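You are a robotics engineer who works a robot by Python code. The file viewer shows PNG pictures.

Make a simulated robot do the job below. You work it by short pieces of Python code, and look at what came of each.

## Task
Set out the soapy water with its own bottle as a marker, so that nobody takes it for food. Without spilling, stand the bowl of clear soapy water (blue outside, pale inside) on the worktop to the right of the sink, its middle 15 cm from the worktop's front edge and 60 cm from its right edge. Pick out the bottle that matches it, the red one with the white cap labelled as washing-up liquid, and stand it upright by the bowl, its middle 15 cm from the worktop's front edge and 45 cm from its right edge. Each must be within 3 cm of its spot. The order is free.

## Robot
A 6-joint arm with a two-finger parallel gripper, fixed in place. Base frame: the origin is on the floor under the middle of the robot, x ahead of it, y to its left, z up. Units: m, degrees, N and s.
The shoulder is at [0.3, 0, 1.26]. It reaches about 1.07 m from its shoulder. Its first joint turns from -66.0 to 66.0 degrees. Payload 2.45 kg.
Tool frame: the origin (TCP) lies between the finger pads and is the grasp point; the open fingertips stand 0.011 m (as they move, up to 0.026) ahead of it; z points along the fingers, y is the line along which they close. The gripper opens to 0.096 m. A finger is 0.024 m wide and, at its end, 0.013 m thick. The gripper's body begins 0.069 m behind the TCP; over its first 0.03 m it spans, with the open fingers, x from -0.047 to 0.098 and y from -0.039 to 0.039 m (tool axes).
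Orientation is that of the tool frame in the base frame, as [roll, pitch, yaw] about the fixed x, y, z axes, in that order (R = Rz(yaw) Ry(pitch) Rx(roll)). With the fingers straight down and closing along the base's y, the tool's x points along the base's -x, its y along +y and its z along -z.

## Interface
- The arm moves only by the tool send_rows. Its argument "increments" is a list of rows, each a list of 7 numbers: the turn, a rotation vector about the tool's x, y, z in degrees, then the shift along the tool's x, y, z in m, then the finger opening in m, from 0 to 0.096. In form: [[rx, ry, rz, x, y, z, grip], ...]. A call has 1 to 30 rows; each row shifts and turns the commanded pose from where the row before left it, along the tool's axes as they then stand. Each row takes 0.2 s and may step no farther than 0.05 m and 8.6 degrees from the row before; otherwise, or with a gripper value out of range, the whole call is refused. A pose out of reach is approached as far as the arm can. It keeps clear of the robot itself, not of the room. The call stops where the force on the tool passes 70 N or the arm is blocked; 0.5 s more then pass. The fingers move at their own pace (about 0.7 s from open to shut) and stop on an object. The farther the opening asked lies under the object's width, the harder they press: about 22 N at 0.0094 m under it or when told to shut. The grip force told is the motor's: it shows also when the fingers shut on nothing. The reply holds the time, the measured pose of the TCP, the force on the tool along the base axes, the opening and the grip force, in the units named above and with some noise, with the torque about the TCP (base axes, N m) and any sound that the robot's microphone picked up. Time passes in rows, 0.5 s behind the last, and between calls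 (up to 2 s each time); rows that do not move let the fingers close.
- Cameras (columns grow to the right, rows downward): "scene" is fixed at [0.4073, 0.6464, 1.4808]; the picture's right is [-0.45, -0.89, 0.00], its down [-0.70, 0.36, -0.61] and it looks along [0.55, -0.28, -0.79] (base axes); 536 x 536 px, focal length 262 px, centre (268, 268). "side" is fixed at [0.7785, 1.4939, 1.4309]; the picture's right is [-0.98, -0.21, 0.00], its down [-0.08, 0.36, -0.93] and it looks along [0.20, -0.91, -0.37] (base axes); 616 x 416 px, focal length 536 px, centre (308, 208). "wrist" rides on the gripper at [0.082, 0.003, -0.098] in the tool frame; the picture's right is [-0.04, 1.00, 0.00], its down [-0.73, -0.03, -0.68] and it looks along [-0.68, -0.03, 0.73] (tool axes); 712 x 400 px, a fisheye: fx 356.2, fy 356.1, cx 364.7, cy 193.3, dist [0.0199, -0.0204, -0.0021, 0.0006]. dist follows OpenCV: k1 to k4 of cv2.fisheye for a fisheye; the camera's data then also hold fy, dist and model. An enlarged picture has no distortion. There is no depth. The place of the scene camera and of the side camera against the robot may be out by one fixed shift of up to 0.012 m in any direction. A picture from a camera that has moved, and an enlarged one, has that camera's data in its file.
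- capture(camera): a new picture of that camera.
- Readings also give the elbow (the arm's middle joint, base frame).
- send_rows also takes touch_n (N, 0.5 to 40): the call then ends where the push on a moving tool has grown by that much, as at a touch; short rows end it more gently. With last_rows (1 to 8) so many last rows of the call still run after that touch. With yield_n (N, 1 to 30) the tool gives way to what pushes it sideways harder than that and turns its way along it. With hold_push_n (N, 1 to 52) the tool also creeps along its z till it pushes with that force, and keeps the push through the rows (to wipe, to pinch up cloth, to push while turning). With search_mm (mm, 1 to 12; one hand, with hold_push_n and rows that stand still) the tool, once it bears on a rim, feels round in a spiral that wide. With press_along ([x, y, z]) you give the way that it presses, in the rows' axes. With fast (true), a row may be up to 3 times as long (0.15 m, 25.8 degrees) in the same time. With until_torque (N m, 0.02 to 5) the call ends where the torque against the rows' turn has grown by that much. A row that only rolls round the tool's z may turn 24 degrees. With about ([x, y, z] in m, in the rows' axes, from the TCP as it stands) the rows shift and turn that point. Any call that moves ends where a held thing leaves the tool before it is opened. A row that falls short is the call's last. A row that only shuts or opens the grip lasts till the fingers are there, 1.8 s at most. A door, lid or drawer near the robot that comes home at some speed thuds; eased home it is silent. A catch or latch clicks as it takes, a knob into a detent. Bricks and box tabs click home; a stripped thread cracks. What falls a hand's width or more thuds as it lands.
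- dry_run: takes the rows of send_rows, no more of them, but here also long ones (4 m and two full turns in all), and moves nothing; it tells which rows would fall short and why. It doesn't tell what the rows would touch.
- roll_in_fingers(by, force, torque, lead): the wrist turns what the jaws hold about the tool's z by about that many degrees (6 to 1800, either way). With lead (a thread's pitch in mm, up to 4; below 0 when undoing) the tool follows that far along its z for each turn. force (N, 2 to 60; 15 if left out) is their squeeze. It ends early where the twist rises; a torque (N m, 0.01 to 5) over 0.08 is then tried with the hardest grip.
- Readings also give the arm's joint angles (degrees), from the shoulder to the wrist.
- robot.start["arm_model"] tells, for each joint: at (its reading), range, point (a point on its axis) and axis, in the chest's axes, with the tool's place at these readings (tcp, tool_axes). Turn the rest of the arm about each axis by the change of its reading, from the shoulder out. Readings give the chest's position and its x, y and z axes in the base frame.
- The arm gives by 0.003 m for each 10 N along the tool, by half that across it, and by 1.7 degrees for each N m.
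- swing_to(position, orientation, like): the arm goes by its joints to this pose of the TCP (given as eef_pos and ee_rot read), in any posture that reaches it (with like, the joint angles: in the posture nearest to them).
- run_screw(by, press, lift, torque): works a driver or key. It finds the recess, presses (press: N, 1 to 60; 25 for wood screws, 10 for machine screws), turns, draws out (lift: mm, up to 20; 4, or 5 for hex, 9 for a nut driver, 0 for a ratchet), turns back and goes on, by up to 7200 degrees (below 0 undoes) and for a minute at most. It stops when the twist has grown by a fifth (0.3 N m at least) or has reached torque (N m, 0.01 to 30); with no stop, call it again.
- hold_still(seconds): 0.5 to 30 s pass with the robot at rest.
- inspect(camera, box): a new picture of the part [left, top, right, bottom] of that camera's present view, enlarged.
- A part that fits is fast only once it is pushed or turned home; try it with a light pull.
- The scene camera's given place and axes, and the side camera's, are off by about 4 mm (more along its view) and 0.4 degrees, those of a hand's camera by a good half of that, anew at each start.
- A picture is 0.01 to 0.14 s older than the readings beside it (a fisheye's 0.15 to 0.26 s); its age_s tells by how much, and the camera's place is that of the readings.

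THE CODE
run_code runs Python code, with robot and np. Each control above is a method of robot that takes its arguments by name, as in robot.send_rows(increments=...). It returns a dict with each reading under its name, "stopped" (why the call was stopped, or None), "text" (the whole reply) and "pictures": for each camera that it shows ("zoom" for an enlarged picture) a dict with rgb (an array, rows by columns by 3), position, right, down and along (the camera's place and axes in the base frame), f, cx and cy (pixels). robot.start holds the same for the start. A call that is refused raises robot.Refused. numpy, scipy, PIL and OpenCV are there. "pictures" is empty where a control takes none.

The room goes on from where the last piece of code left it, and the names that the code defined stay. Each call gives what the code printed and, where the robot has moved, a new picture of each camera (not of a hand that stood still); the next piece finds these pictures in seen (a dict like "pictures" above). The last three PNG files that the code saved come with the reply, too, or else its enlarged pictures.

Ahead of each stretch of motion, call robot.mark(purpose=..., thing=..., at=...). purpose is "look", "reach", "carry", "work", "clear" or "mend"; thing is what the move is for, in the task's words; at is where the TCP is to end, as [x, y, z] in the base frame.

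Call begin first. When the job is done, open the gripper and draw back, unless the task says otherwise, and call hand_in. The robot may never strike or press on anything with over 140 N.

Request:
begin()

```text
The code runs in /workdir/runs/start0.
t: 0.0
eef_pos: [1.0233, -0.0095, 0.8834]
ee_rot: [180.0, -0.1, 179.9]
wrist_force: [-0.5, -0.5, 0.1]
ft_torque: [-0.02, -0.02, -0.01]
gripper_width: 0.096
grasp_force: 0.2
joint angles: [0.6, 45.6, 0.0, 69.5, 0.0, -115.0, -0.6]
elbow: [0.6466, -0.0047, 0.9759]
chest position: [0.3027, 0.0007, 1.2594]
chest axes: [[1.0, 0.0, -0.0021], [0.0, 1.0, -0.0001], [0.0021, 0.0001, 1.0]]
at 0 s; pictures: scene, wrist, side
```

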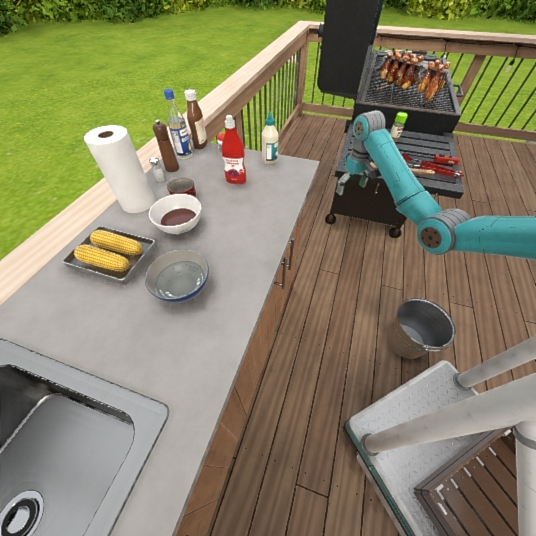

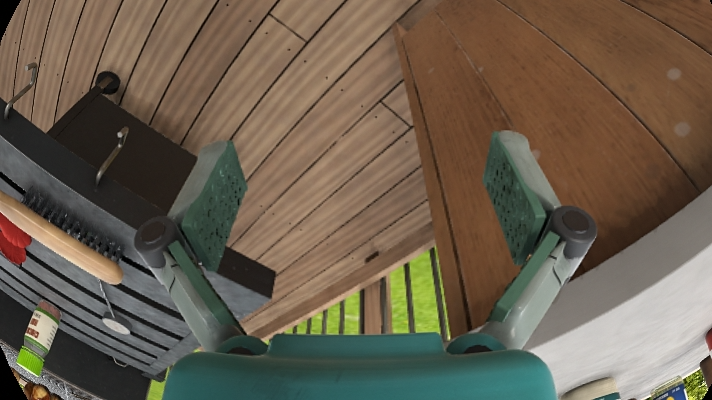

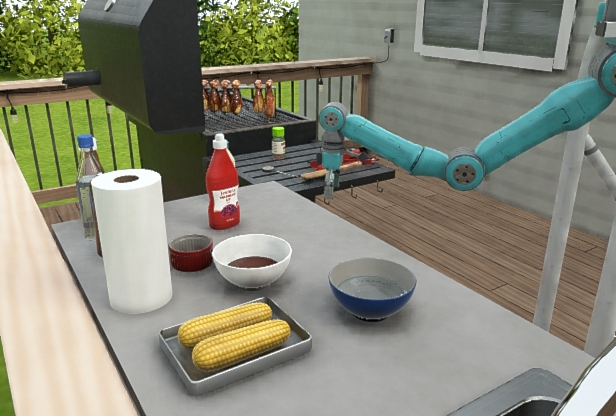

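```python
print(robot.start.keys())
print(robot.start['arm_model'])
for k,v in robot.start['pictures'].items():
    print(k,{a:b for a,b in v.items() if a!='rgb'}, v['rgb'].shape)
r=robot.inspect(camera='scene',box=[140,80,300,240])
print(r['text']); print({a:b for a,b in r['pictures']['zoom'].items() if a!='rgb'})
r=robot.inspect(camera='side',box=[170,120,290,240])
r=robot.inspect(camera='side',box=[310,230,440,340])
```

```text
dict_keys(['stopped', 'text', 't', 'eef_pos', 'ee_rot', 'wrist_force', 'ft_torque', 'gripper_width', 'grasp_force', 'joint angles', 'elbow', 'chest position', 'chest axes', 'pictures', 'arm_model'])
{'at': [0.64, 45.57, 0.0, 69.48, 0.0, -114.99, -0.64], 'range': [[-64.0, 64.0], [-84.0, 124.0], [0.0, 0.0], [2.0, 147.0], [-164.0, 164.0], [-115.0, 115.0], [-172.0, 172.0]], 'point': [[-0.0028, -0.0001, 0.101], [-0.0026, -0.0001, 0.001], [0.093, -0.0012, -0.0923], [0.3446, -0.004, -0.2806], [0.4764, -0.0054, -0.264], [0.7194, -0.0082, -0.1499], [0.7196, -0.0082, -0.2199]], 'axis': [[0.0021, 0.0001, -1.0], [-0.0112, -0.9999, -0.0001], [0.0, 0.0, 0.0], [-0.0112, -0.9999, -0.0001], [0.905, -0.0102, 0.4253], [-0.0112, -0.9999, -0.0001], [0.0032, 0.0, -1.0]], 'slides': [False, False, False, False, False, False, False], 'tcp': [0.7201, -0.0082, -0.3715], 'tool_axes': [[-1.0, 0.0, -0.0032], [0.0, 1.0, 0.0], [0.0032, 0.0, -1.0]]}
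scene {'position': array([0.4073, 0.6464, 1.4808]), 'right': array([-0.4519, -0.8921,  0.    ]), 'down': array([-0.7047,  0.357 , -0.6132]), 'along': array([ 0.547 , -0.2771, -0.79  ]), 'f': 261.8, 'cx': 268.0, 'cy': 268.0, 'age_s': 0.066} (536, 536, 3)
wrist {'position': array([ 0.9406, -0.0048,  0.982 ]), 'right': array([ 3.980e-02,  9.992e-01, -4.000e-04]), 'down': array([ 0.7331, -0.029 ,  0.6795]), 'along': array([ 0.6789, -0.0274, -0.7337]), 'f': 356.2, 'cx': 364.7, 'cy': 193.3, 'fy': 356.1, 'dist': array([ 0.0199, -0.0204, -0.0021,  0.0006]), 'model': 'fisheye', 'age_s': 0.183} (400, 712, 3)
side {'position': array([0.7785, 1.4939, 1.4309]), 'right': array([-0.977 , -0.2134,  0.    ]), 'down': array([-0.0787,  0.3603, -0.9295]), 'along': array([ 0.1984, -0.9081, -0.3688]), 'f': 535.8, 'cx': 308.0, 'cy': 208.0, 'age_s': 0.114} (416, 616, 3)
3.35 times; it has an f, cx and cy of its own
{'position': array([0.4073, 0.6464, 1.4808]), 'right': array([-0.4519, -0.8921,  0.    ]), 'down': array([-0.7047,  0.357 , -0.6132]), 'along': array([ 0.547 , -0.2771, -0.79  ]), 'f': 877.1, 'cx': 428.8, 'cy': 629.8, 'age_s': 0.066}
at 0 s; pictures: 002_zoom.png, 003_zoom.png, 004_zoom.png
```

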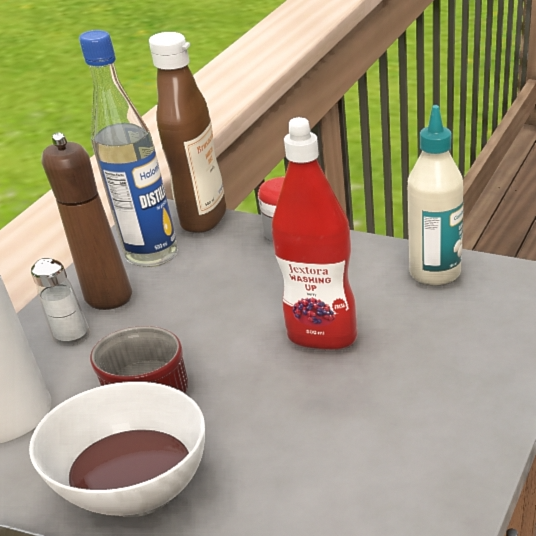

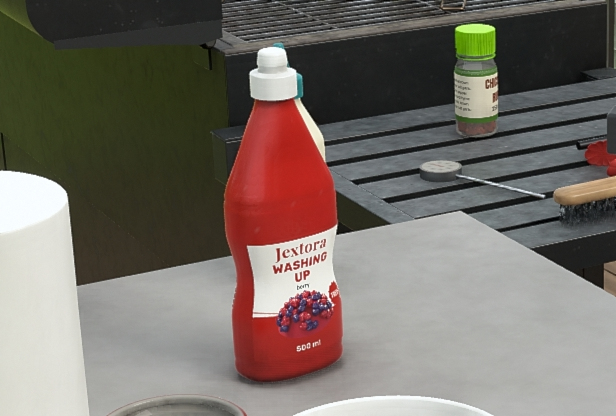

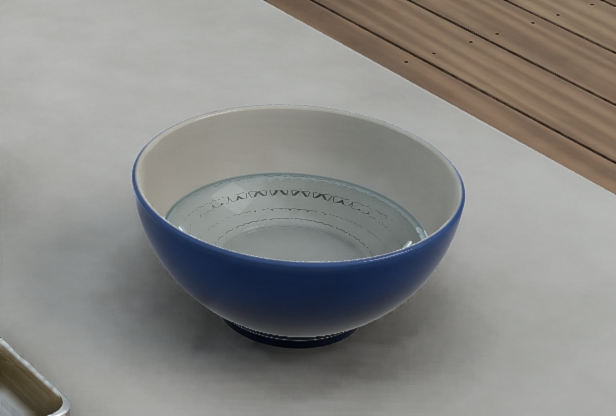

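```python
import cv2
from PIL import Image
P=robot.start['pictures']
def ray(c,u,v):
    if c.get('model')=='fisheye':
        K=np.array([[c['f'],0,c['cx']],[0,c['fy'],c['cy']],[0,0,1]])
        x,y=cv2.fisheye.undistortPoints(np.array([[[u,v]]],float),K,np.array(c['dist']))[0,0]
    else:
        x=(u-c['cx'])/c['f']; y=(v-c['cy'])/c['f']
    d=c['along']+x*c['right']+y*c['down']
    return np.array(c['position']),d/np.linalg.norm(d)
def tri(*rs):
    A=np.zeros((3,3));b=np.zeros(3)
    for o,d in rs:
        M=np.eye(3)-np.outer(d,d);A+=M;b+=M@o
    p=np.linalg.solve(A,b)
    return p,[float(np.linalg.norm(np.cross(p-o,d))) for o,d in rs]
def onz(c,u,v,z):
    o,d=ray(c,u,v); return o+d*(z-o[2])/d[2]
def proj(c,p):
    q=np.asarray(p,float)-c['position']
    x,y,z=q@c['right'],q@c['down'],q@c['along']
    if c.get('model')=='fisheye':
        r=np.hypot(x,y); th=np.arctan2(r,z); k=c['dist']
        td=th*(1+k[0]*th**2+k[1]*th**4+k[2]*th**6+k[3]*th**8)
        return np.stack([c['cx']+c['f']*td*x/r,c['cy']+c['fy']*td*y/r],-1)
    return np.stack([c['cx']+c['f']*x/z,c['cy']+c['f']*y/z],-1)
def zoom(cam,box):
    return robot.inspect(camera=cam,box=box)['pictures']['zoom']
np.set_printoptions(precision=4,suppress=True)
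print(tri(ray(P['scene'],320,161),ray(P['side'],274,181)))
Z1=zoom('scene',[250,120,340,210])
Z2=zoom('side',[220,150,340,231])
Z3=zoom('scene',[130,230,220,320])
```

```text
(array([1.2102, 0.0002, 0.9021]), [0.002035899709747881, 0.002035899709747657])
at 0 s; pictures: 005_zoom.png, 006_zoom.png, 007_zoom.png
```

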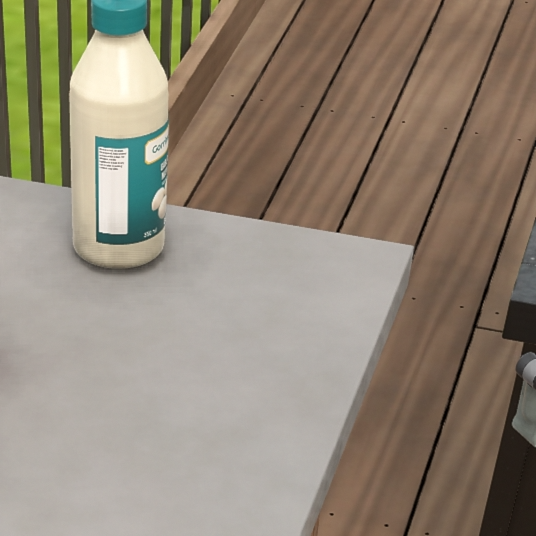

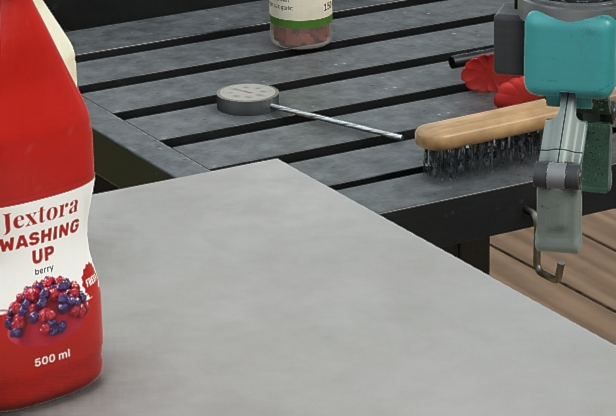

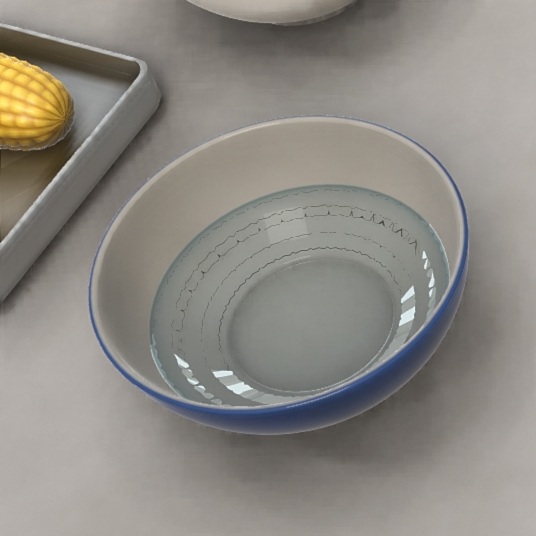

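```python
c,e=tri(ray(Z1,414,246),ray(Z2,277,158.5)); print(c,e)
for z in (0.89,0.90,0.91):
    print(z)
    print(' scene corner',onz(Z1,414,246,z),'right edge',onz(Z1,0,177,z),'front',onz(Z1,301,535,z), onz(P['scene'],173,535,z))
    print(' side corner',onz(Z2,277,158.5,z),'right edge',onz(Z2,95,193,z),onz(P['side'],52,224,z),'front',onz(Z2,615,345,z),onz(P['side'],590,355,z))
Z4=zoom('scene',[320,140,390,210])
Z5=zoom('side',[290,140,400,214])
Z6=zoom('wrist',[480,170,712,400])
print({a:b for a,b in Z6.items() if a!='rgb'})
```

```text
[1.209  0.0037 0.9031] [0.002769701355147514, 0.002769701355147415]
0.89
 scene corner [ 1.2225 -0.0078  0.89  ] right edge [1.4397 0.2122 0.89  ] front [0.9923 0.2241 0.89  ] [0.4041 0.8178 0.89  ]
 side corner [ 1.2231 -0.0407  0.89  ] right edge [1.3108 0.0432 0.89  ] [1.6826 0.409  0.89  ] front [0.974  0.2081 0.89  ] [0.4859 0.6948 0.89  ]
0.9
 scene corner [1.2087 0.0033 0.9   ] right edge [1.4222 0.2195 0.9   ] front [0.9824 0.2313 0.9   ] [0.4041 0.8149 0.9   ]
 side corner [ 1.2149 -0.0124  0.9   ] right edge [1.301 0.07  0.9  ] [1.6659 0.4291 0.9   ] front [0.9704 0.2319 0.9   ] [0.4914 0.7096 0.9   ]
0.91
 scene corner [1.1949 0.0143 0.91  ] right edge [1.4047 0.2269 0.91  ] front [0.9725 0.2384 0.91  ] [0.4042 0.812  0.91  ]
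 side corner [1.2067 0.016  0.91  ] right edge [1.2911 0.0968 0.91  ] [1.6492 0.4491 0.91  ] front [0.9667 0.2557 0.91  ] [0.4968 0.7244 0.91  ]
{'position': array([ 0.9406, -0.0048,  0.982 ]), 'right': array([ 0.0398,  0.9992, -0.0004]), 'down': array([ 0.7331, -0.029 ,  0.6795]), 'along': array([ 0.6789, -0.0274, -0.7337]), 'f': 317.3, 'cx': 31.5, 'cy': 31.5, 'age_s': 0.183}
at 0 s; pictures: 008_zoom.png, 009_zoom.png, 010_zoom.png
```

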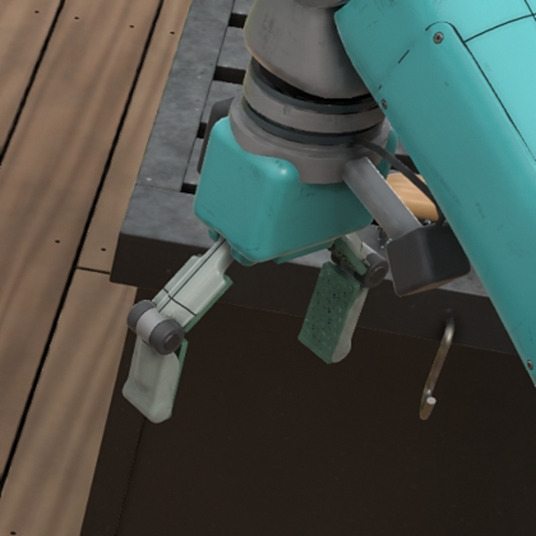

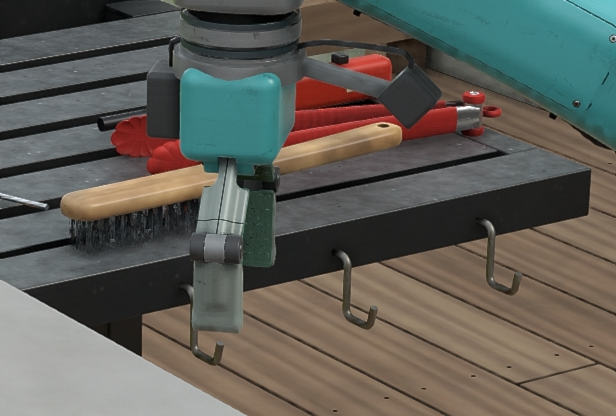

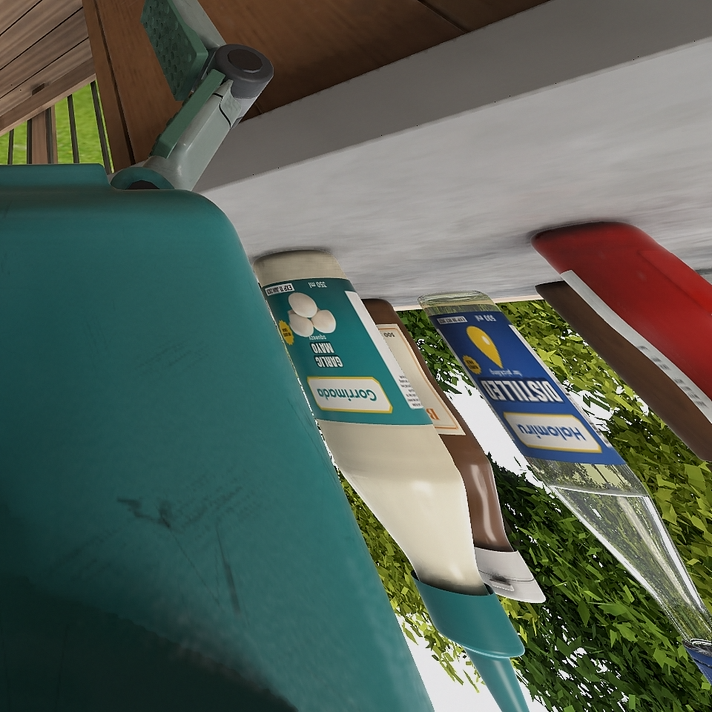

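```python
tcp=np.array(robot.start['eef_pos'])
def draw(c,pts,name,col=(255,0,0),r=2,img=None):
    im=(c['rgb'].copy() if img is None else img)
    for p in np.atleast_2d(pts):
        u,v=proj(c,p)
        if abs(u)<5000 and abs(v)<5000: cv2.circle(im,(int(round(u)),int(round(v))),r,col,-1)
    if name: Image.fromarray(im).save(name)
    return im
pts=[tcp+[sx*0.012,sy*y,-0.011] for sx in(-1,1) for sy in(-1,1) for y in (0.048,0.061)]
draw(Z4,pts,'a.png');draw(Z5,pts,'b.png')
print(tri(ray(Z4,145,408),ray(Z5,218,329)))
print(tri(ray(Z4,315,350),ray(Z5,256,266)))
# front edge in wrist picture
for uv in [(200,193),(711,39)]:
    for z in (0.89,0.90,0.91): 
        p=onz(Z6,*uv,z); print(z,p,p[0]+p[1])
from scipy.optimize import least_squares
ZB=zoom('side',[310,230,440,340])
rimS=[(90,300),(104,240),(140,190),(200,145),(260,123),(320,116),(380,126),(430,153),(460,195),(468,240)]
rimD=[(133,180),(150,145),(200,117),(290,104),(380,121),(440,153),(465,195)]
def circ_res(x,obs):
    out=[]
    for c,uvs in obs:
        for uv in uvs:
            p=onz(c,*uv,x[2]); out.append(np.hypot(p[0]-x[0],p[1]-x[1])-x[3])
    return out
s=least_squares(circ_res,[0.8,0.6,0.97,0.08],args=([(Z3,rimS+[(120,369),(200,411),(280,413),(360,385),(430,332)]),(ZB,rimD+[(170,231),(240,259),(320,267),(400,256),(450,225)])],))
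print(s.x,s.fun)
```

```text
(array([1.0344, 0.0252, 0.8677]), [0.0024570098590917418, 0.002457009859091933])
(array([ 1.0324, -0.0799,  0.8681]), [0.0012349368306056926, 0.0012349368306052934])
0.89 [1.195 0.111 0.89 ] 1.3060265389199612
0.9 [1.1674 0.0984 0.9   ] 1.2657845238199654
0.91 [1.1397 0.0858 0.91  ] 1.2255425087199696
0.89 [1.0407 0.2656 0.89  ] 1.3062567762863313
0.9 [1.0298 0.2362 0.9   ] 1.265989735385643
0.91 [1.0189 0.2068 0.91  ] 1.2257226944849549
[0.8435 0.6701 0.9758 0.075 ] [-0.0001 -0.0006 -0.0009 -0.0004 -0.0007 -0.0008 -0.0013 -0.001  -0.0011
 -0.0006 -0.      0.0007  0.0015  0.0009  0.0011  0.0014  0.0006  0.001
  0.0028  0.     -0.0009 -0.0006  0.0012  0.0006 -0.0006 -0.0005 -0.0018]
at 0 s; pictures: a.png, b.png
```

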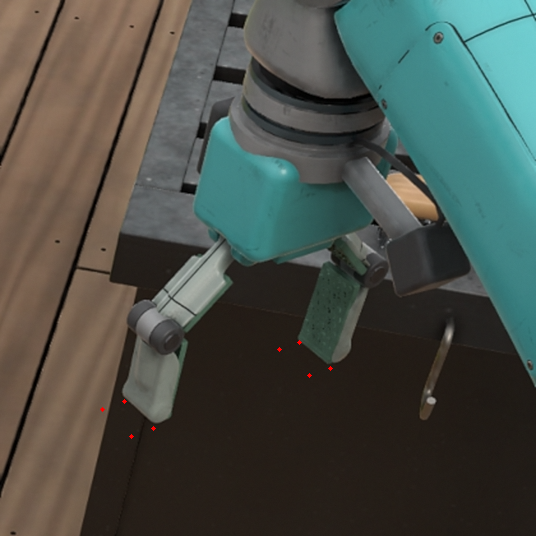

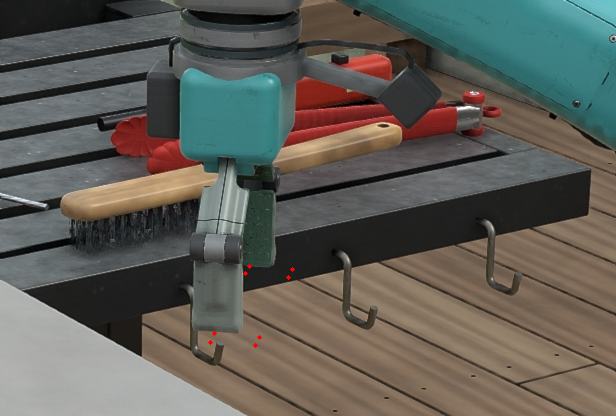

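```python
ZS=zoom('scene',[190,105,280,195])
ZD=zoom('side',[150,128,305,233])
ZW=zoom('wrist',[600,290,712,400])
for z in (ZS,ZD,ZW): print(z['rgb'].shape,{a:b for a,b in z.items() if a!='rgb'})
```

```text
(536, 536, 3) {'position': array([0.4073, 0.6464, 1.4808]), 'right': array([-0.4519, -0.8921,  0.    ]), 'down': array([-0.7047,  0.357 , -0.6132]), 'along': array([ 0.547 , -0.2771, -0.79  ]), 'f': 1559.3, 'cx': 464.5, 'cy': 970.8, 'age_s': 0.066}
(416, 616, 3) {'position': array([0.7785, 1.4939, 1.4309]), 'right': array([-0.977 , -0.2134,  0.    ]), 'down': array([-0.0787,  0.3603, -0.9295]), 'along': array([ 0.1984, -0.9081, -0.3688]), 'f': 2122.9, 'cx': 626.9, 'cy': 317.0, 'age_s': 0.114}
(712, 712, 3) {'position': array([ 0.9406, -0.0048,  0.982 ]), 'right': array([ 0.0398,  0.9992, -0.0004]), 'down': array([ 0.7331, -0.029 ,  0.6795]), 'along': array([ 0.6789, -0.0274, -0.7337]), 'f': 391.8, 'cx': -128.4, 'cy': -128.4, 'age_s': 0.183}
at 0 s; pictures: 012_zoom.png, 013_zoom.png, 014_zoom.png
```

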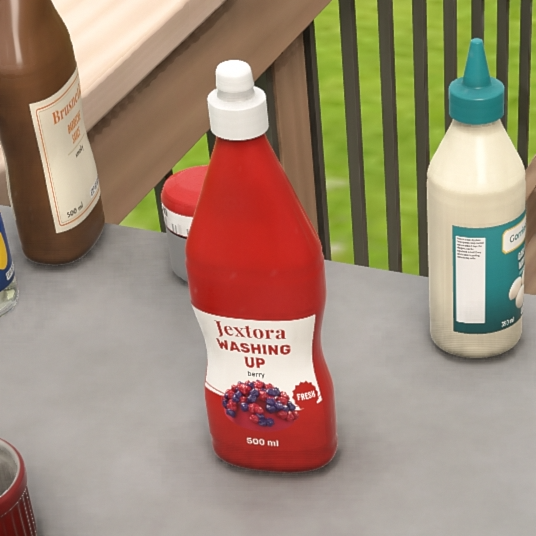

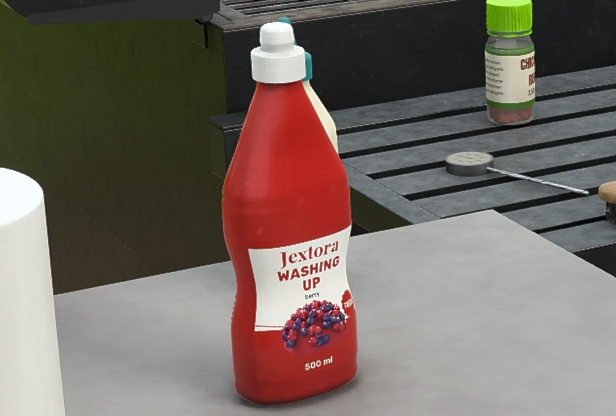

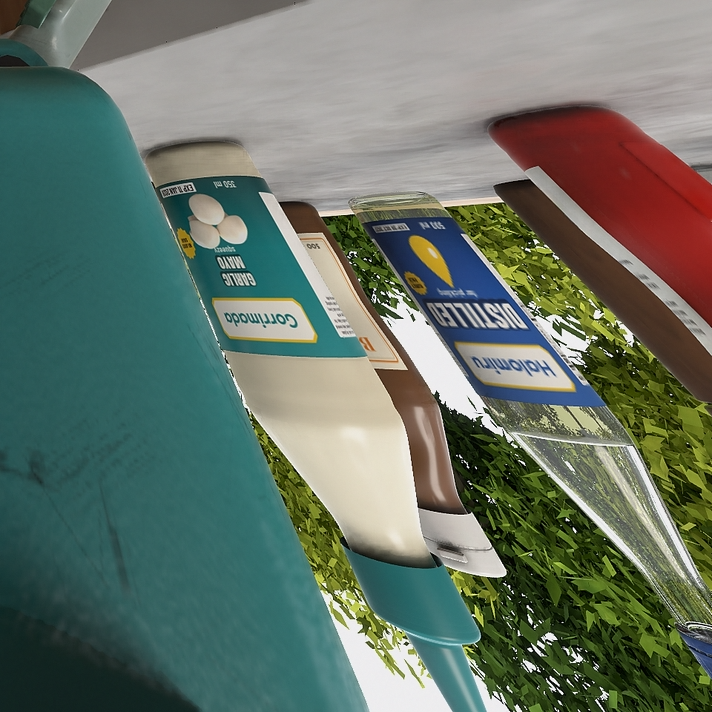

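```python
ZS2=zoom('scene',[80,80,210,210])
ZD2=zoom('side',[30,120,230,255])
ZS3=zoom('scene',[140,380,296,536])
```

```text
at 0 s; pictures: 015_zoom.png, 016_zoom.png, 017_zoom.png
```

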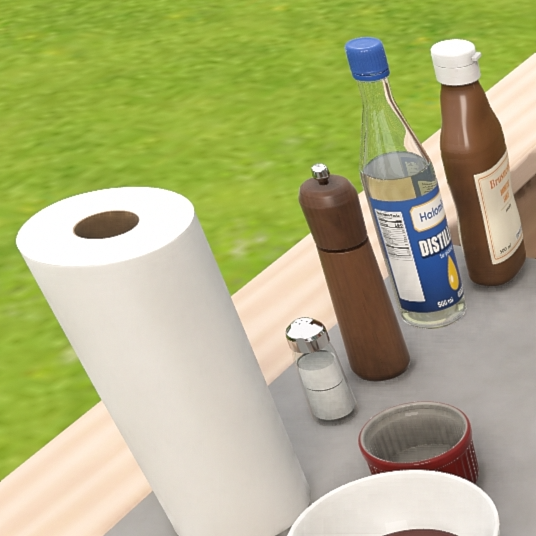

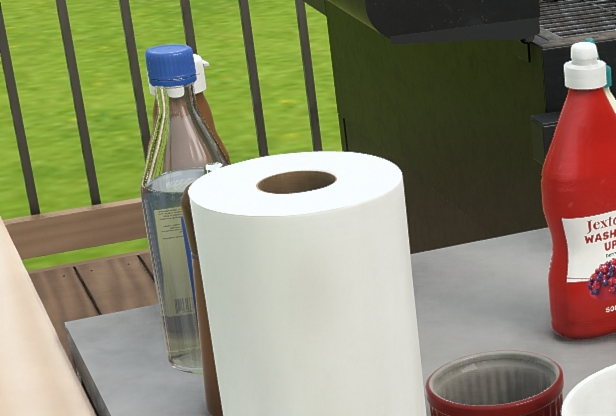

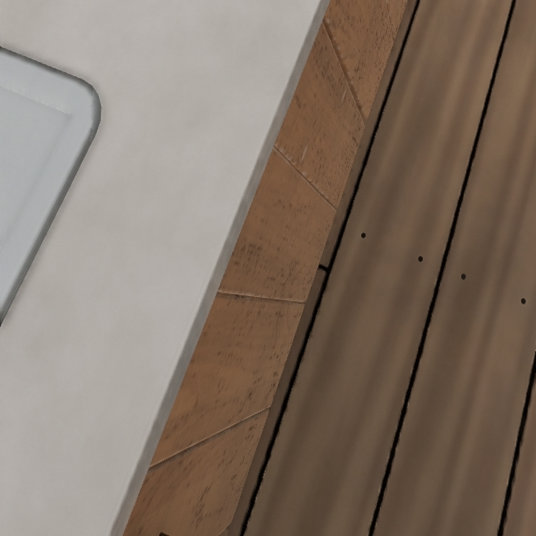

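```python
ZS4=zoom('scene',[400,190,490,280])
ZD4=zoom('side',[410,130,520,204])
ZD5=zoom('side',[440,270,616,389])
```

```text
at 0 s; pictures: 018_zoom.png, 019_zoom.png, 020_zoom.png
```

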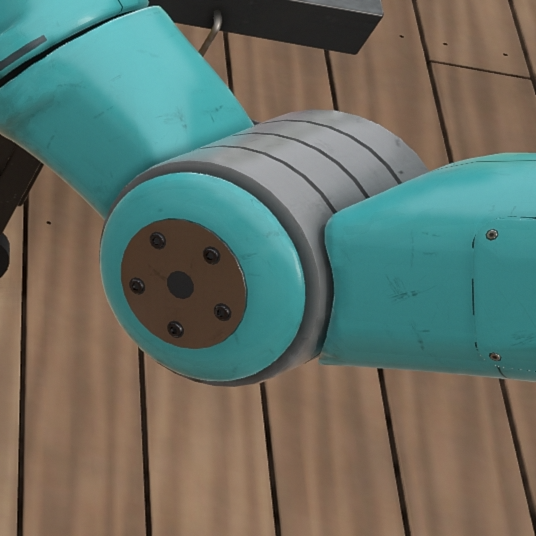

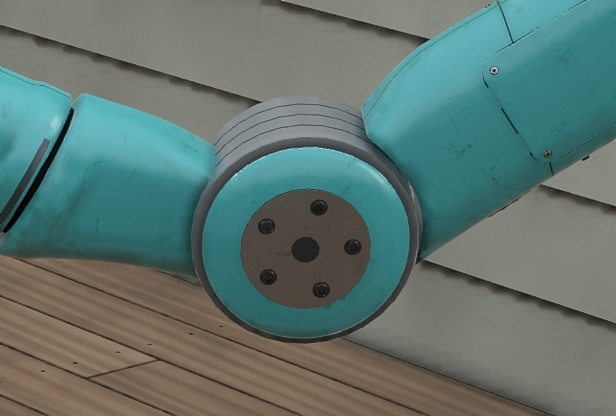

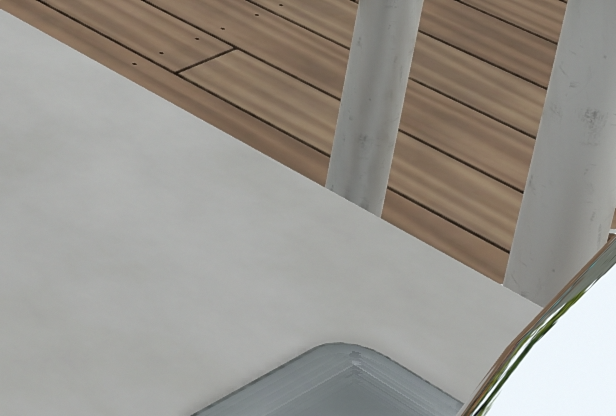

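```python
from scipy.spatial.transform import Rotation as Rot
def kind(c):
    if np.allclose(c['position'],P['scene']['position']): return 0
    if np.allclose(c['position'],P['side']['position']): return 1
    return 2
def corr(c,x):
    k=kind(c); d=dict(c); q=x[3+6*k:9+6*k]
    B=np.stack([c['right'],c['down'],c['along']],1)
    B2=B@Rot.from_rotvec(q[3:]).as_matrix()
    d['position']=np.array(c['position'])+B@q[:3]+(x[:3] if k<2 else 0)
    d['right'],d['down'],d['along']=B2.T
    return d
feats={'btop':[(ZS,234,67),(ZD,277,27)],'500':[(ZS,262,442),(ZD,318,364)],'UP':[(ZS,255,362),(ZD,311,283)],
'ltr':[(ZS,315,315),(ZD,352,226)],'J':[(ZS,221,325),(ZD,285,253)],'G':[(ZS,286,349),(ZD,336,262)],'W':[(ZS,223,343),(ZD,283,275)],
'mtip':[(ZS,478,40),(ZD,284,19)],'m350':[(ZS,508,323),(ZW,224,185)],
'towel':[(ZS2,106,224.5),(ZD2,296,182)],'vcap':[(ZS2,365,45),(ZD2,169,50)],'v500':[(ZS2,446,304),(ZW,429,226)],
'elb':[(ZS4,180,285),(ZD4,305.5,249.5)]}
names=list(feats)
el=np.array(robot.start['elbow'])
known=[(Z4,(300,338),tcp+[0.012,-0.048,-0.011]),(Z4,(331,364),tcp+[-0.012,-0.048,-0.011]),(Z4,(171,415),tcp+[-0.012,0.048,-0.011]),
(Z5,(273,267),tcp+[-0.012,-0.048,-0.011]),(Z5,(218,331),tcp+[0,0.059,-0.011])]
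front=[(Z1,301,535),(ZS3,321,0),(ZS3,110,535),(Z2,615,345),(ZD5,0,10),(ZD5,325,188),(ZD5,540,305),(Z6,200,193),(Z6,711,39)]
right=[(Z1,0,177),(ZS,420,275),(ZS,110,224),(Z2,95,193),(ZD2,66,322)]
cornerobs=[(Z1,414,246),(Z2,277,158.5)]
def linres(c,u,v,p,dv):
    o,d=ray(c,u,v); n=np.cross(p-o,dv); n/=np.linalg.norm(n); return d@n
def res(x):
    out=list(x[:3]/0.006)
    for k in range(3):
        s=1 if k<2 else 0.6
        q=x[3+6*k:9+6*k]; out+=list(q[:3]/(s*np.array([0.003,0.003,0.005])))+list(q[3:]/(s*np.radians(0.3)))
    C=x[21:24]; a=x[24]; n=np.array([np.cos(a),np.sin(a),0]); u=np.array([-n[1],n[0],0])
    sg=0.0012
    for i,nm in enumerate(names):
        p=x[25+3*i:28+3*i]
        for c,uu,vv in feats[nm]: out+=list((proj(corr(c,x),p)-[uu,vv])/c['f']/(sg if kind(c)<2 else 0.005))
        if nm=='elb': out+=[(p[0]-el[0]-0.0112*(p[1]-el[1]))/0.002,(p[2]-el[2])/0.002]
    for c,uv,p in known: out+=list((proj(corr(c,x),p)-uv)/c['f']/0.002)
    for c,uu,vv in cornerobs: out+=list((proj(corr(c,x),C)-[uu,vv])/c['f']/sg)
    for c,uu,vv in front: out.append(linres(corr(c,x),uu,vv,C,u)/sg)
    for c,uu,vv in right: out.append(linres(corr(c,x),uu,vv,C,n)/sg)
    return np.array(out)
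x0=np.r_[np.zeros(21),1.2,0.02,0.91,np.pi/4,np.concatenate([tri(*[ray(*o) for o in feats[n]])[0] for n in names])]
s=least_squares(res,x0,x_scale=0.01); X=s.x
cov=np.linalg.inv(s.jac.T@s.jac); sd=np.sqrt(np.diag(cov))
print(s.cost,X[:3],X[3:21].reshape(3,6)); print('C',X[21:24],np.degrees(X[24]),sd[21:25])
for i,n in enumerate(names): print(n,X[25+3*i:28+3*i],sd[25+3*i:28+3*i])
print(s.fun.round(1))
rimS2=rimS+[(120,369),(200,409),(280,411),(360,383),(430,331)]; rimD2=rimD+[(170,231),(240,259),(320,267),(400,256),(450,225)]
sb=least_squares(circ_res,[0.8,0.6,0.97,0.08],args=([(corr(Z3,X),rimS2),(corr(ZB,X),rimD2)],)); print(sb.x,sb.fun)
watS=[(150,335),(170,270),(220,217),(280,190),(340,184),(400,202),(438,235),(449,270)]
watD=[(166,215),(190,193),(230,178),(290,173),(350,181),(400,203),(426,232)]
sw=least_squares(circ_res,[0.8,0.6,0.95,0.07],args=([(corr(Z3,X),watS),(corr(ZB,X),watD)],)); print(sw.x,sw.fun)
```

```text
5.963781630497974 [-0.0037  0.0059 -0.0032] [[-0.0007  0.0017 -0.0007  0.003  -0.006   0.0007]
 [-0.0001 -0.     -0.0004  0.0001  0.004  -0.0013]
 [ 0.0004 -0.0013  0.0016  0.0017 -0.0001 -0.0014]]
C [1.1946 0.026  0.9088] 44.89626191889711 [0.0025 0.0022 0.0015 0.0032]
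btop [1.2209 0.3764 1.1333] [0.003  0.003  0.0022]
500 [1.2013 0.3922 0.932 ] [0.0029 0.0029 0.0023]
UP [1.2037 0.3898 0.9826] [0.0029 0.0029 0.0022]
ltr [1.1893 0.3558 1.0092] [0.0028 0.0028 0.0022]
J [1.2127 0.4043 1.005 ] [0.0029 0.0029 0.0022]
G [1.1936 0.3736 0.9914] [0.0028 0.0028 0.0022]
W [1.2154 0.4037 0.992 ] [0.0029 0.0029 0.0022]
mtip [1.284  0.204  1.0936] [0.0033 0.003  0.0022]
m350 [1.251  0.1984 0.9336] [0.0027 0.002  0.0018]
towel [1.255  0.7248 1.1391] [0.0033 0.0036 0.0025]
vcap [1.4815 0.4963 1.1441] [0.0042 0.0035 0.0024]
v500 [1.4448 0.4902 0.935 ] [0.0039 0.003  0.0023]
elb [0.6486 0.0507 0.9761] [0.0015 0.0034 0.0017]
[-0.6  1.  -0.5 -0.2  0.6 -0.1  0.6 -1.1  0.1 -0.  -0.  -0.1  0.   0.8
 -0.2  0.2 -0.7  0.5  0.5 -0.  -0.5  0.   0.1 -0.  -0.1  0.   0.1 -0.1
 -0.1 -0.  -0.   0.   0.   0.   0.6 -0.4 -0.8 -0.  -0.4  0.3  0.6  0.
  0.2 -0.1 -0.3  0.   0.1 -0.  -0.1  0.   0.  -0.  -0.   0.  -0.2  0.1
 -0.2  0.   0.2 -0.1 -0.2 -0.  -0.3  0.1  0.4  0.  -0.3  0.1 -0.3  0.1
  0.2  0.2 -0.1  0.7  0.1 -0.4  0.1 -0.5 -0.1  0.5  0.6 -0.3  0.1 -0.3
  0.2  0.1 -0.4  0.3 -0.  -0.4 -0.1  0.2  0.1  0.6  0.  -0.6  0.1 -0.
 -0.5  0.4  0.   0.4  0.3]
[0.8377 0.6811 0.9764 0.0747] [-0.0005 -0.0002  0.0002  0.0012  0.0011  0.0009  0.0002  0.     -0.0005
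 -0.0004 -0.0012 -0.0016 -0.0007 -0.001   0.0002 -0.0008 -0.0021 -0.0016
  0.0013  0.0001  0.0004  0.0014  0.0004  0.0009  0.0005  0.0013  0.0003]
[0.837  0.6813 0.9466 0.0618] [-0.0007 -0.0007  0.0012  0.0016  0.0012 -0.0001  0.0003 -0.0005 -0.0007
 -0.001  -0.001  -0.001   0.0005  0.0008  0.0002]
at 0 s; pictures: none, as the robot has not moved
```

```python
C=X[21:24].copy(); a=X[24]; nn=np.array([np.cos(a),np.sin(a),0]); uu=np.array([-nn[1],nn[0],0]); ZT=C[2]
Tb=C+0.6*uu+0.15*nn; Tt=C+0.45*uu+0.15*nn
print('bowl target',Tb,'bottle target',Tt)
cs=corr(P['scene'],X); cd=corr(P['side'],X)
print('white bowl',tri(ray(cs,175.5,210),ray(cd,252,250)),'ramekin',tri(ray(corr(ZS2,X),415,436),ray(corr(ZD2,X),495,381)))
th=np.linspace(0,2*np.pi,60); ring=np.c_[np.cos(th),np.sin(th),0*th]
ZA=corr(zoom('scene',[120,100,340,320]),X)
im=draw(ZA,Tb+0.075*ring,None,r=1); im=draw(ZA,Tt+0.043*ring,None,(0,0,255),1,im)
im=draw(ZA,[C+t*uu for t in np.arange(0,1,0.05)]+[C+t*nn for t in np.arange(0,0.6,0.05)],'a.png',(0,255,0),2,im)
# bowl outer profile as radius by height, from silhouettes
B0=np.array([0.8375,0.6812,ZT])
ZB2=corr(zoom('side',[320,250,426,322]),X)
im=ZB2['rgb'].copy()
for z,r in [(0.9764,0.075),(0.9664,0.0735),(0.9564,0.0708),(0.9464,0.0665),(0.9364,0.060),(0.9264,0.050),(ZT,0.036)]:
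    im=draw(ZB2,np.array([B0[0],B0[1],z])+r*ring,None,r=1,img=im)
Image.fromarray(im).resize((1232,832)).save('b.png')
# bottle widths
T0=np.array([1.2209,0.3764,ZT])
for nm,Z in (('scene',ZS),('side',ZD)):
    c=corr(Z,X); rgb=c['rgb'].astype(int); red=(rgb[...,0]>1.8*rgb[...,1]+10)&(rgb[...,0]>1.8*rgb[...,2])
    v=T0-c['position']; v[2]=0; v/=np.linalg.norm(v); w=np.array([v[1],-v[0],0]); print(nm,np.degrees(np.arctan2(w[1],w[0])))
    for h in np.arange(0.02,0.19,0.015):
        ts=np.arange(-0.055,0.055,0.0005); uv=proj(c,T0+[0,0,h]+ts[:,None]*w).round().astype(int); m=red[uv[:,1],uv[:,0]]
        print('  %.3f %.4f %.4f'%(h,ts[m].min(),ts[m].max()))
```

```text
bowl target [0.8774 0.5569 0.9088] bottle target [0.9833 0.4507 0.9088]
white bowl (array([1.0701, 0.6257, 0.9771]), [0.0009057280262716094, 0.000905728026271386]) ramekin (array([1.2183, 0.5769, 0.9529]), [0.0004340190066219962, 0.00043401900662216555])
scene -108.71909133803534
  0.020 -0.0390 0.0355
  0.035 -0.0395 0.0360
  0.050 0.0280 0.0355
  0.065 -0.0125 0.0310
  0.080 -0.0135 0.0310
  0.095 -0.0315 0.0350
  0.110 -0.0390 0.0365
  0.125 -0.0385 0.0365
  0.140 -0.0395 0.0330
  0.155 -0.0440 0.0265
  0.170 -0.0425 0.0205
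  0.185 -0.0155 0.0140
side -158.3511176277876
  0.020 -0.0375 0.0355
  0.035 -0.0375 0.0360
  0.050 -0.0360 0.0350
  0.065 -0.0330 0.0130
  0.080 -0.0330 0.0275
  0.095 -0.0365 0.0150
  0.110 -0.0375 0.0360
  0.125 -0.0370 0.0360
  0.140 -0.0325 0.0330
  0.155 -0.0275 0.0265
  0.170 -0.0210 0.0200
  0.185 -0.0150 0.0135
at 0 s; pictures: a.png, b.png
```

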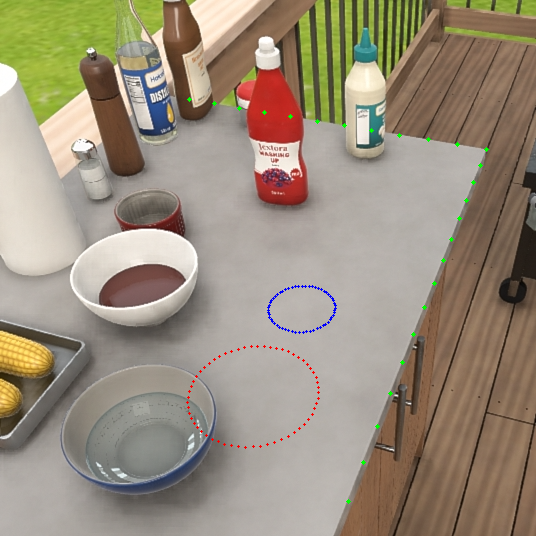

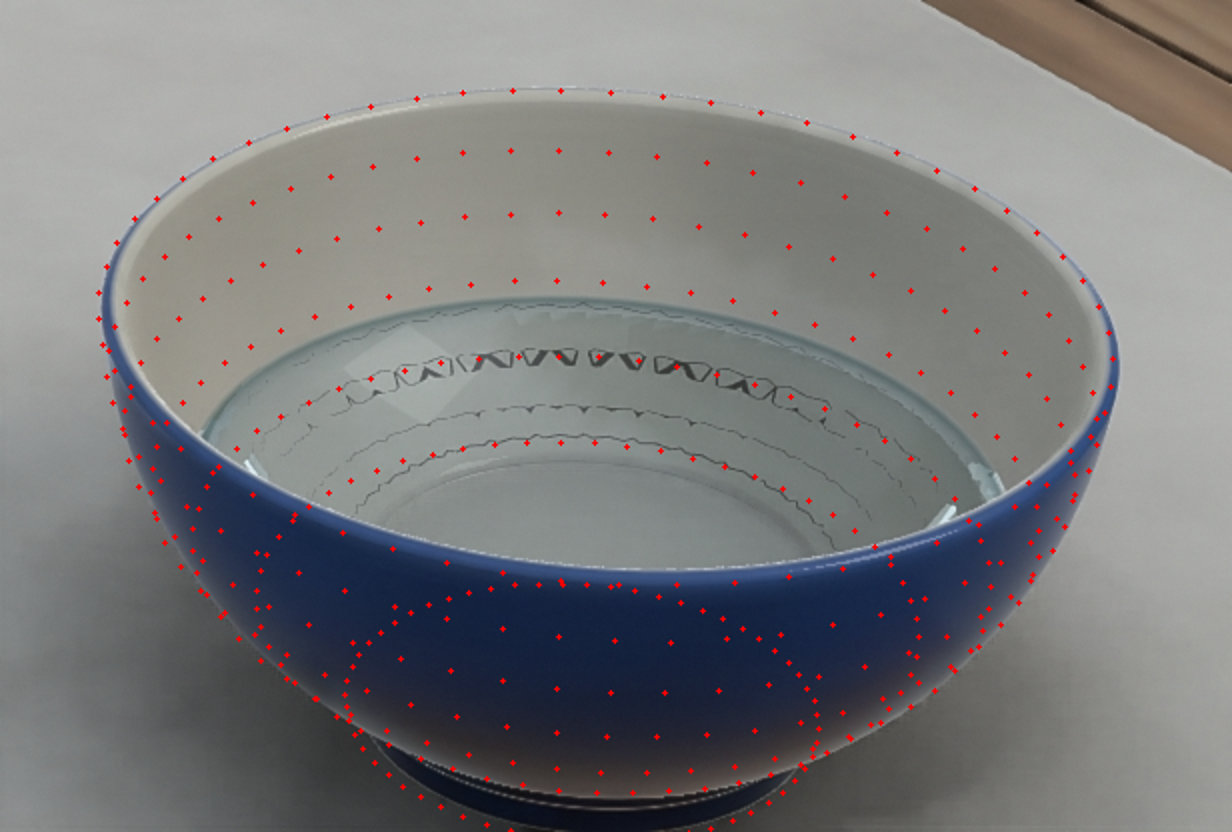

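```python
from scipy.spatial.transform import Slerp
AM=robot.start['arm_model']; CH=np.array(robot.start['chest position']); CA=np.array(robot.start['chest axes']).T
def fk(q):
    R=np.eye(3); t=np.zeros(3); pts=[]
    for i in range(7):
        ax=np.array(AM['axis'][i]); p=np.array(AM['point'][i]); pts.append(CH+CA@(R@p+t))
        if np.linalg.norm(ax)<0.5: continue
        Ri=Rot.from_rotvec(ax/np.linalg.norm(ax)*np.radians(q[i]-AM['at'][i])).as_matrix()
        t=R@(p-Ri@p)+t; R=R@Ri
    return CH+CA@(R@np.array(AM['tcp'])+t), CA@R@np.array(AM['tool_axes']).T, pts
def ik(p,R,q0):
    idx=[0,1,3,4,5,6]
    def f(y):
        q=np.zeros(7); q[idx]=y; pp,RR,_=fk(q)
        return np.r_[pp-p,0.3*Rot.from_matrix(RR@R.T).as_rotvec()]
    s=least_squares(f,np.array(q0)[idx]); q=np.zeros(7); q[idx]=s.x; return q,np.abs(s.fun).max()
def dirv(az,el): az,el=np.radians([az,el]); return np.array([np.cos(az)*np.cos(el),np.sin(az)*np.cos(el),np.sin(el)])
def Rside(az,down):
    z=dirv(az,-down); y=dirv(az+90,0); return np.c_[np.cross(y,z),y,z]
def Rrim(az,tilt,sx=1):
    z=dirv(az,-90+tilt); x=sx*dirv(az+90,0); return np.c_[x,np.cross(z,x),z]
def pose(r): return np.array(r['eef_pos']),Rot.from_euler('xyz',r['ee_rot'],degrees=True).as_matrix()
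def to_rows(p0,R0,path):
    rows=[]
    for p,R,g in path:
        rows.append([*map(float,np.degrees(Rot.from_matrix(R0.T@R).as_rotvec())),*map(float,R0.T@(p-p0)),float(g)]); p0,R0=p,R
    return rows
def bez(pts,t):
    pts=[np.array(p,float) for p in pts]
    while len(pts)>1: pts=[a*(1-t)+b*t for a,b in zip(pts,pts[1:])]
    return pts[0]
def ease(t): t=np.clip(t,0,1); return t*t*(3-2*t)
def slerp(R0,R1,t): return Slerp([0,1],Rot.from_matrix([R0,R1]))(float(np.clip(t,0,1))).as_matrix()
def show(path,q):
    for p,R,g in path:
        q,e=ik(p,R,q); body=[p+R@[x,y,z] for x,y,z in [(0.11,0.025,-0.1),(0.11,-0.025,-0.1),(0.098,0.039,-0.069),(0.098,-0.039,-0.069),(0,g/2+0.015,0.026),(0,-g/2-0.015,0.026)]]
        over=[b[2]-ZT for b in body if (b-C)@nn>-0.03]
        print(p,q.round(0),'%.4f'%e,'clr %.3f'%min(over) if over else '')
q0=np.array(robot.start['joint angles'])
G=T0+[0,0,0.112]; RG=Rside(54,25)
print('bottle',ik(G,RG,q0)); 
for az in (54,45): print('bottle target',ik(Tt+[0,0,0.112],Rside(az,25),q0))
for az in (45,52,65):
  for tilt in (18,22):
    for B in (B0,Tb):
        print(az,tilt,ik(B-0.073*dirv(az,0)+[0,0,0.066+0.02],Rrim(az,tilt),q0+[-45,0,0,0,0,0,0]))
p0,R0=pose(robot.start)
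PG=G-0.095*RG[:,2]
N=14
path=[(bez([p0,p0+[0.02,0.02,0.16],PG-0.10*RG[:,2],PG],ease(i/N)),slerp(R0,RG,ease(i/N)),0.096) for i in range(1,N+1)]
show(path,q0); rows=to_rows(p0,R0,path); A=np.array(rows); print(np.linalg.norm(A[:,:3],axis=1).max(),np.linalg.norm(A[:,3:6],axis=1).max())
print(robot.dry_run(increments=rows)['text'])
```

```text
bottle (array([-14.8777,  72.5969,   0.    ,  15.8327,  54.8217, -44.409 ,
       -64.3512]), np.float64(1.0872971440978318e-06))
bottle target (array([-26.9719,  34.9402,   0.    ,  90.5146,  26.8852, -65.6433,
       -23.976 ]), np.float64(2.1456770338268427e-07))
bottle target (array([-29.6536,  33.6582,   0.    ,  92.8585,  15.5954, -63.2002,
       -13.7872]), np.float64(2.2830596946299409e-07))
45 18 (array([ -53.0144,   52.0806,    0.    ,   71.8705,   -2.5644, -106.1034,
         96.9158]), np.float64(1.4028898376317045e-08))
45 18 (array([ -43.7201,   44.3184,    0.    ,   87.9309,    0.4398, -114.2559,
         88.9639]), np.float64(2.0280683799001054e-09))
45 22 (array([ -53.1774,   49.8897,    0.    ,   75.5306,   -3.1369, -103.6062,
         96.8514]), np.float64(6.79960910909827e-08))
45 22 (array([ -43.6913,   42.3808,    0.    ,   90.9606,    0.5323, -111.3488,
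         88.981 ]), np.float64(9.85025216948543e-09))
52 18 (array([ -51.6544,   51.9309,    0.    ,   72.1814,    0.1169, -106.1157,
         89.7043]), np.float64(6.956599407637043e-09))
52 18 (array([ -42.2296,   44.4952,    0.    ,   87.5663,    3.3038, -114.2737,
         82.0589]), np.float64(8.78054906561232e-10))
52 22 (array([ -51.6473,   49.729 ,    0.    ,   75.8622,    0.1417, -103.5947,
         89.7069]), np.float64(3.474075349618744e-08))
52 22 (array([ -42.0112,   42.5751,    0.    ,   90.563 ,    4.0076, -111.3961,
         82.1899]), np.float64(4.353151672464861e-09))
65 18 (array([ -49.1576,   52.5189,    0.    ,   70.9625,    5.042 , -106.0675,
         76.2957]), np.float64(1.9655517213834628e-09))
65 18 (array([ -39.6047,   45.5384,    0.    ,   85.4127,    8.371 , -114.3652,
         69.1747]), np.float64(1.6752788045693023e-10))
65 22 (array([ -48.84  ,   50.3598,    0.    ,   74.5624,    6.1645, -103.6399,
         76.4207]), np.float64(1.0176209985779394e-08))
65 22 (array([ -39.0621,   43.7207,    0.    ,   88.2163,   10.1601, -111.6608,
         69.5102]), np.float64(8.493180603252881e-10))
[ 1.0242 -0.0085  0.8903] [   1.   46.    0.   70.    1. -115.   -1.] 0.0000 
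[ 1.0271 -0.0044  0.9091] [   1.   46.    0.   73.    2. -115.   -3.] 0.0000 
[1.0325 0.0055 0.9359] [   1.   46.    0.   76.    4. -115.   -4.] 0.0000 
[1.041  0.0236 0.9667] [   0.   47.    0.   79.    8. -114.   -6.] 0.0000 
[1.0527 0.051  0.9978] [  -1.   48.    0.   81.   11. -112.   -7.] 0.0000 
[1.0674 0.0869 1.0257] [  -2.   49.    0.   82.   15. -108.   -9.] 0.0000 clr 0.102
[1.0843 0.1286 1.048 ] [  -4.   50.    0.   81.   19. -102.  -12.] 0.0000 clr 0.109
[1.1024 0.1721 1.0635] [ -6.  51.   0.  79.  22. -95. -15.] 0.0000 clr 0.126
[1.1203 0.2132 1.072 ] [ -8.  52.   0.  76.  26. -87. -20.] 0.0000 clr 0.138
[1.1368 0.2482 1.0741] [ -9.  52.   0.  72.  30. -80. -25.] 0.0000 clr 0.126
[1.1507 0.2751 1.0717] [-10.  53.   0.  67.  35. -73. -32.] 0.0000 clr 0.115
[1.1613 0.2932 1.0671] [-11.  54.   0.  63.  39. -68. -38.] 0.0000 clr 0.104
[1.1679 0.3034 1.0628] [-11.  54.   0.  60.  42. -65. -43.] 0.0000 clr 0.096
[1.1703 0.3067 1.061 ] [-11.  55.   0.  59.  44. -64. -44.] 0.0000 clr 0.092
8.79993721883306 0.05027463252751067
every row is in reach
at 0 s; pictures: scene, wrist, side
```

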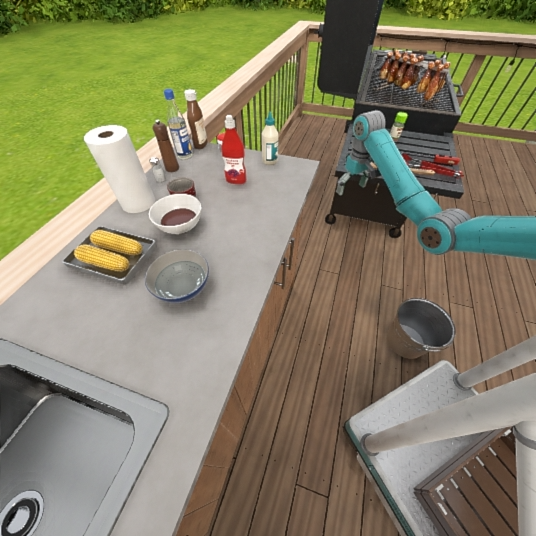

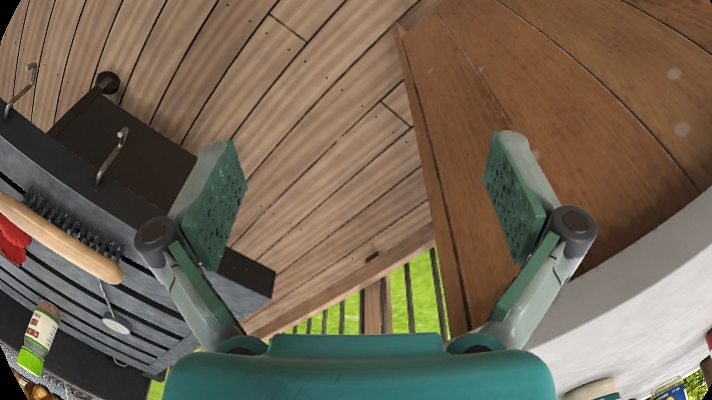

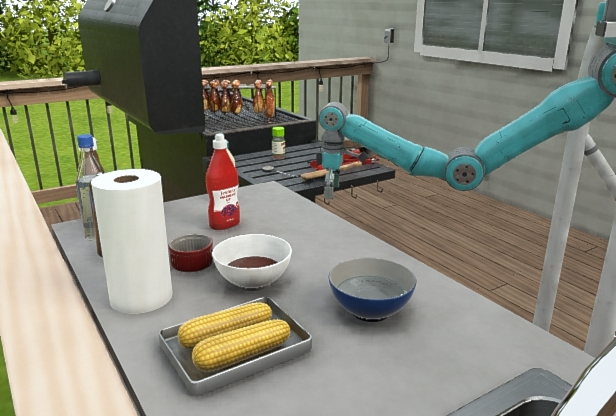

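```python
RG=Rside(53,20); G=T0+[0,0,0.114]-0.004*RG[:,2]
print(ik(G,RG,[-14,70,0,20,54,-44,-64]),ik(G+[0,0,0.03],RG,[-14,70,0,20,54,-44,-64]))
PG=G-0.085*RG[:,2]
N=17
path=[(bez([p0,p0+[0.02,0.02,0.17],PG-0.10*RG[:,2],PG],ease(i/N)),slerp(R0,RG,0.25*i/N+0.75*ease(i/N)),0.096) for i in range(1,N+1)]
show(path,q0); rows=to_rows(p0,R0,path); A=np.array(rows); print(np.linalg.norm(A[:,:3],axis=1).max(),np.linalg.norm(A[:,3:6],axis=1).max())
t=robot.dry_run(increments=rows)['text']; print(t)
if 'every row' in t:
    robot.mark(purpose='reach',thing='washing-up liquid bottle',at=[float(v) for v in G])
    r=robot.send_rows(increments=rows); print(r['text'])
    cp,cR=path[-1][:2]
```

```text
(array([-14.5876,  65.8563,   0.    ,  27.8131,  56.3713, -44.534 ,
       -62.1549]), np.float64(6.056644075158601e-10)) (array([-14.588 ,  65.8349,   0.    ,  32.189 ,  52.9141, -47.0556,
       -57.1997]), np.float64(5.7862537206077036e-08))
[ 1.0239 -0.0088  0.8884] [   1.   45.    0.   70.    1. -114.   -2.] 0.0000 
[ 1.0258 -0.0063  0.9023] [   1.   45.    0.   73.    2. -114.   -3.] 0.0000 
[ 1.0292 -0.0006  0.9227] [   1.   45.    0.   76.    4. -114.   -4.] 0.0000 
[1.0345 0.0099 0.947 ] [   1.   45.    0.   79.    7. -114.   -5.] 0.0000 
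[1.0419 0.0265 0.9727] [   1.   46.    0.   81.   10. -113.   -6.] 0.0000 
[1.0514 0.0494 0.9974] [  -0.   47.    0.   83.   13. -111.   -7.] 0.0000 
[1.0629 0.0783 1.0195] [  -2.   47.    0.   84.   16. -107.   -8.] 0.0000 clr 0.096
[1.0761 0.1117 1.0376] [  -3.   48.    0.   83.   18. -103.  -10.] 0.0000 clr 0.116
[1.0905 0.1475 1.0511] [ -5.  49.   0.  82.  21. -97. -12.] 0.0000 clr 0.113
[1.1054 0.1834 1.0598] [ -7.  49.   0.  80.  24. -91. -15.] 0.0000 clr 0.124
[1.1201 0.217  1.0643] [ -8.  49.   0.  78.  26. -84. -18.] 0.0000 clr 0.131
[1.1339 0.2464 1.0651] [ -9.  50.   0.  74.  30. -77. -23.] 0.0000 clr 0.113
[1.1462 0.2703 1.0634] [-10.  51.   0.  70.  34. -71. -28.] 0.0000 clr 0.103
[1.1563 0.2882 1.0603] [-11.  51.   0.  67.  38. -66. -34.] 0.0000 clr 0.093
[1.164  0.3004 1.0569] [-11.  52.   0.  63.  42. -62. -39.] 0.0000 clr 0.085
[1.1689 0.3073 1.0543] [-11.  52.   0.  61.  45. -60. -44.] 0.0000 clr 0.079
[1.1706 0.3096 1.0533] [-11.  52.   0.  60.  48. -59. -47.] 0.0000 clr 0.075
6.936187944758275 0.0409152059606873
every row is in reach
t: 4.3
eef_pos: [1.1688, 0.3112, 1.0541]
ee_rot: [179.6, 69.8, -127.3]
wrist_force: [-0.9, -0.2, -0.1]
ft_torque: [-0.01, 0.01, 0.01]
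gripper_width: 0.096
grasp_force: 0.1
joint angles: [-11.1, 52.0, 0.0, 60.7, 47.0, -59.2, -45.9]
elbow: [0.6691, 0.0723, 1.0212]
joints allow a turn about the tool's z of: [210.0, -120.0]
chest position: [0.3027, 0.0011, 1.2594]
chest axes: [[1.0, 0.0, -0.0021], [0.0, 1.0, -0.0004], [0.0021, 0.0004, 1.0]]
at 4 s; pictures: scene, wrist, side
```

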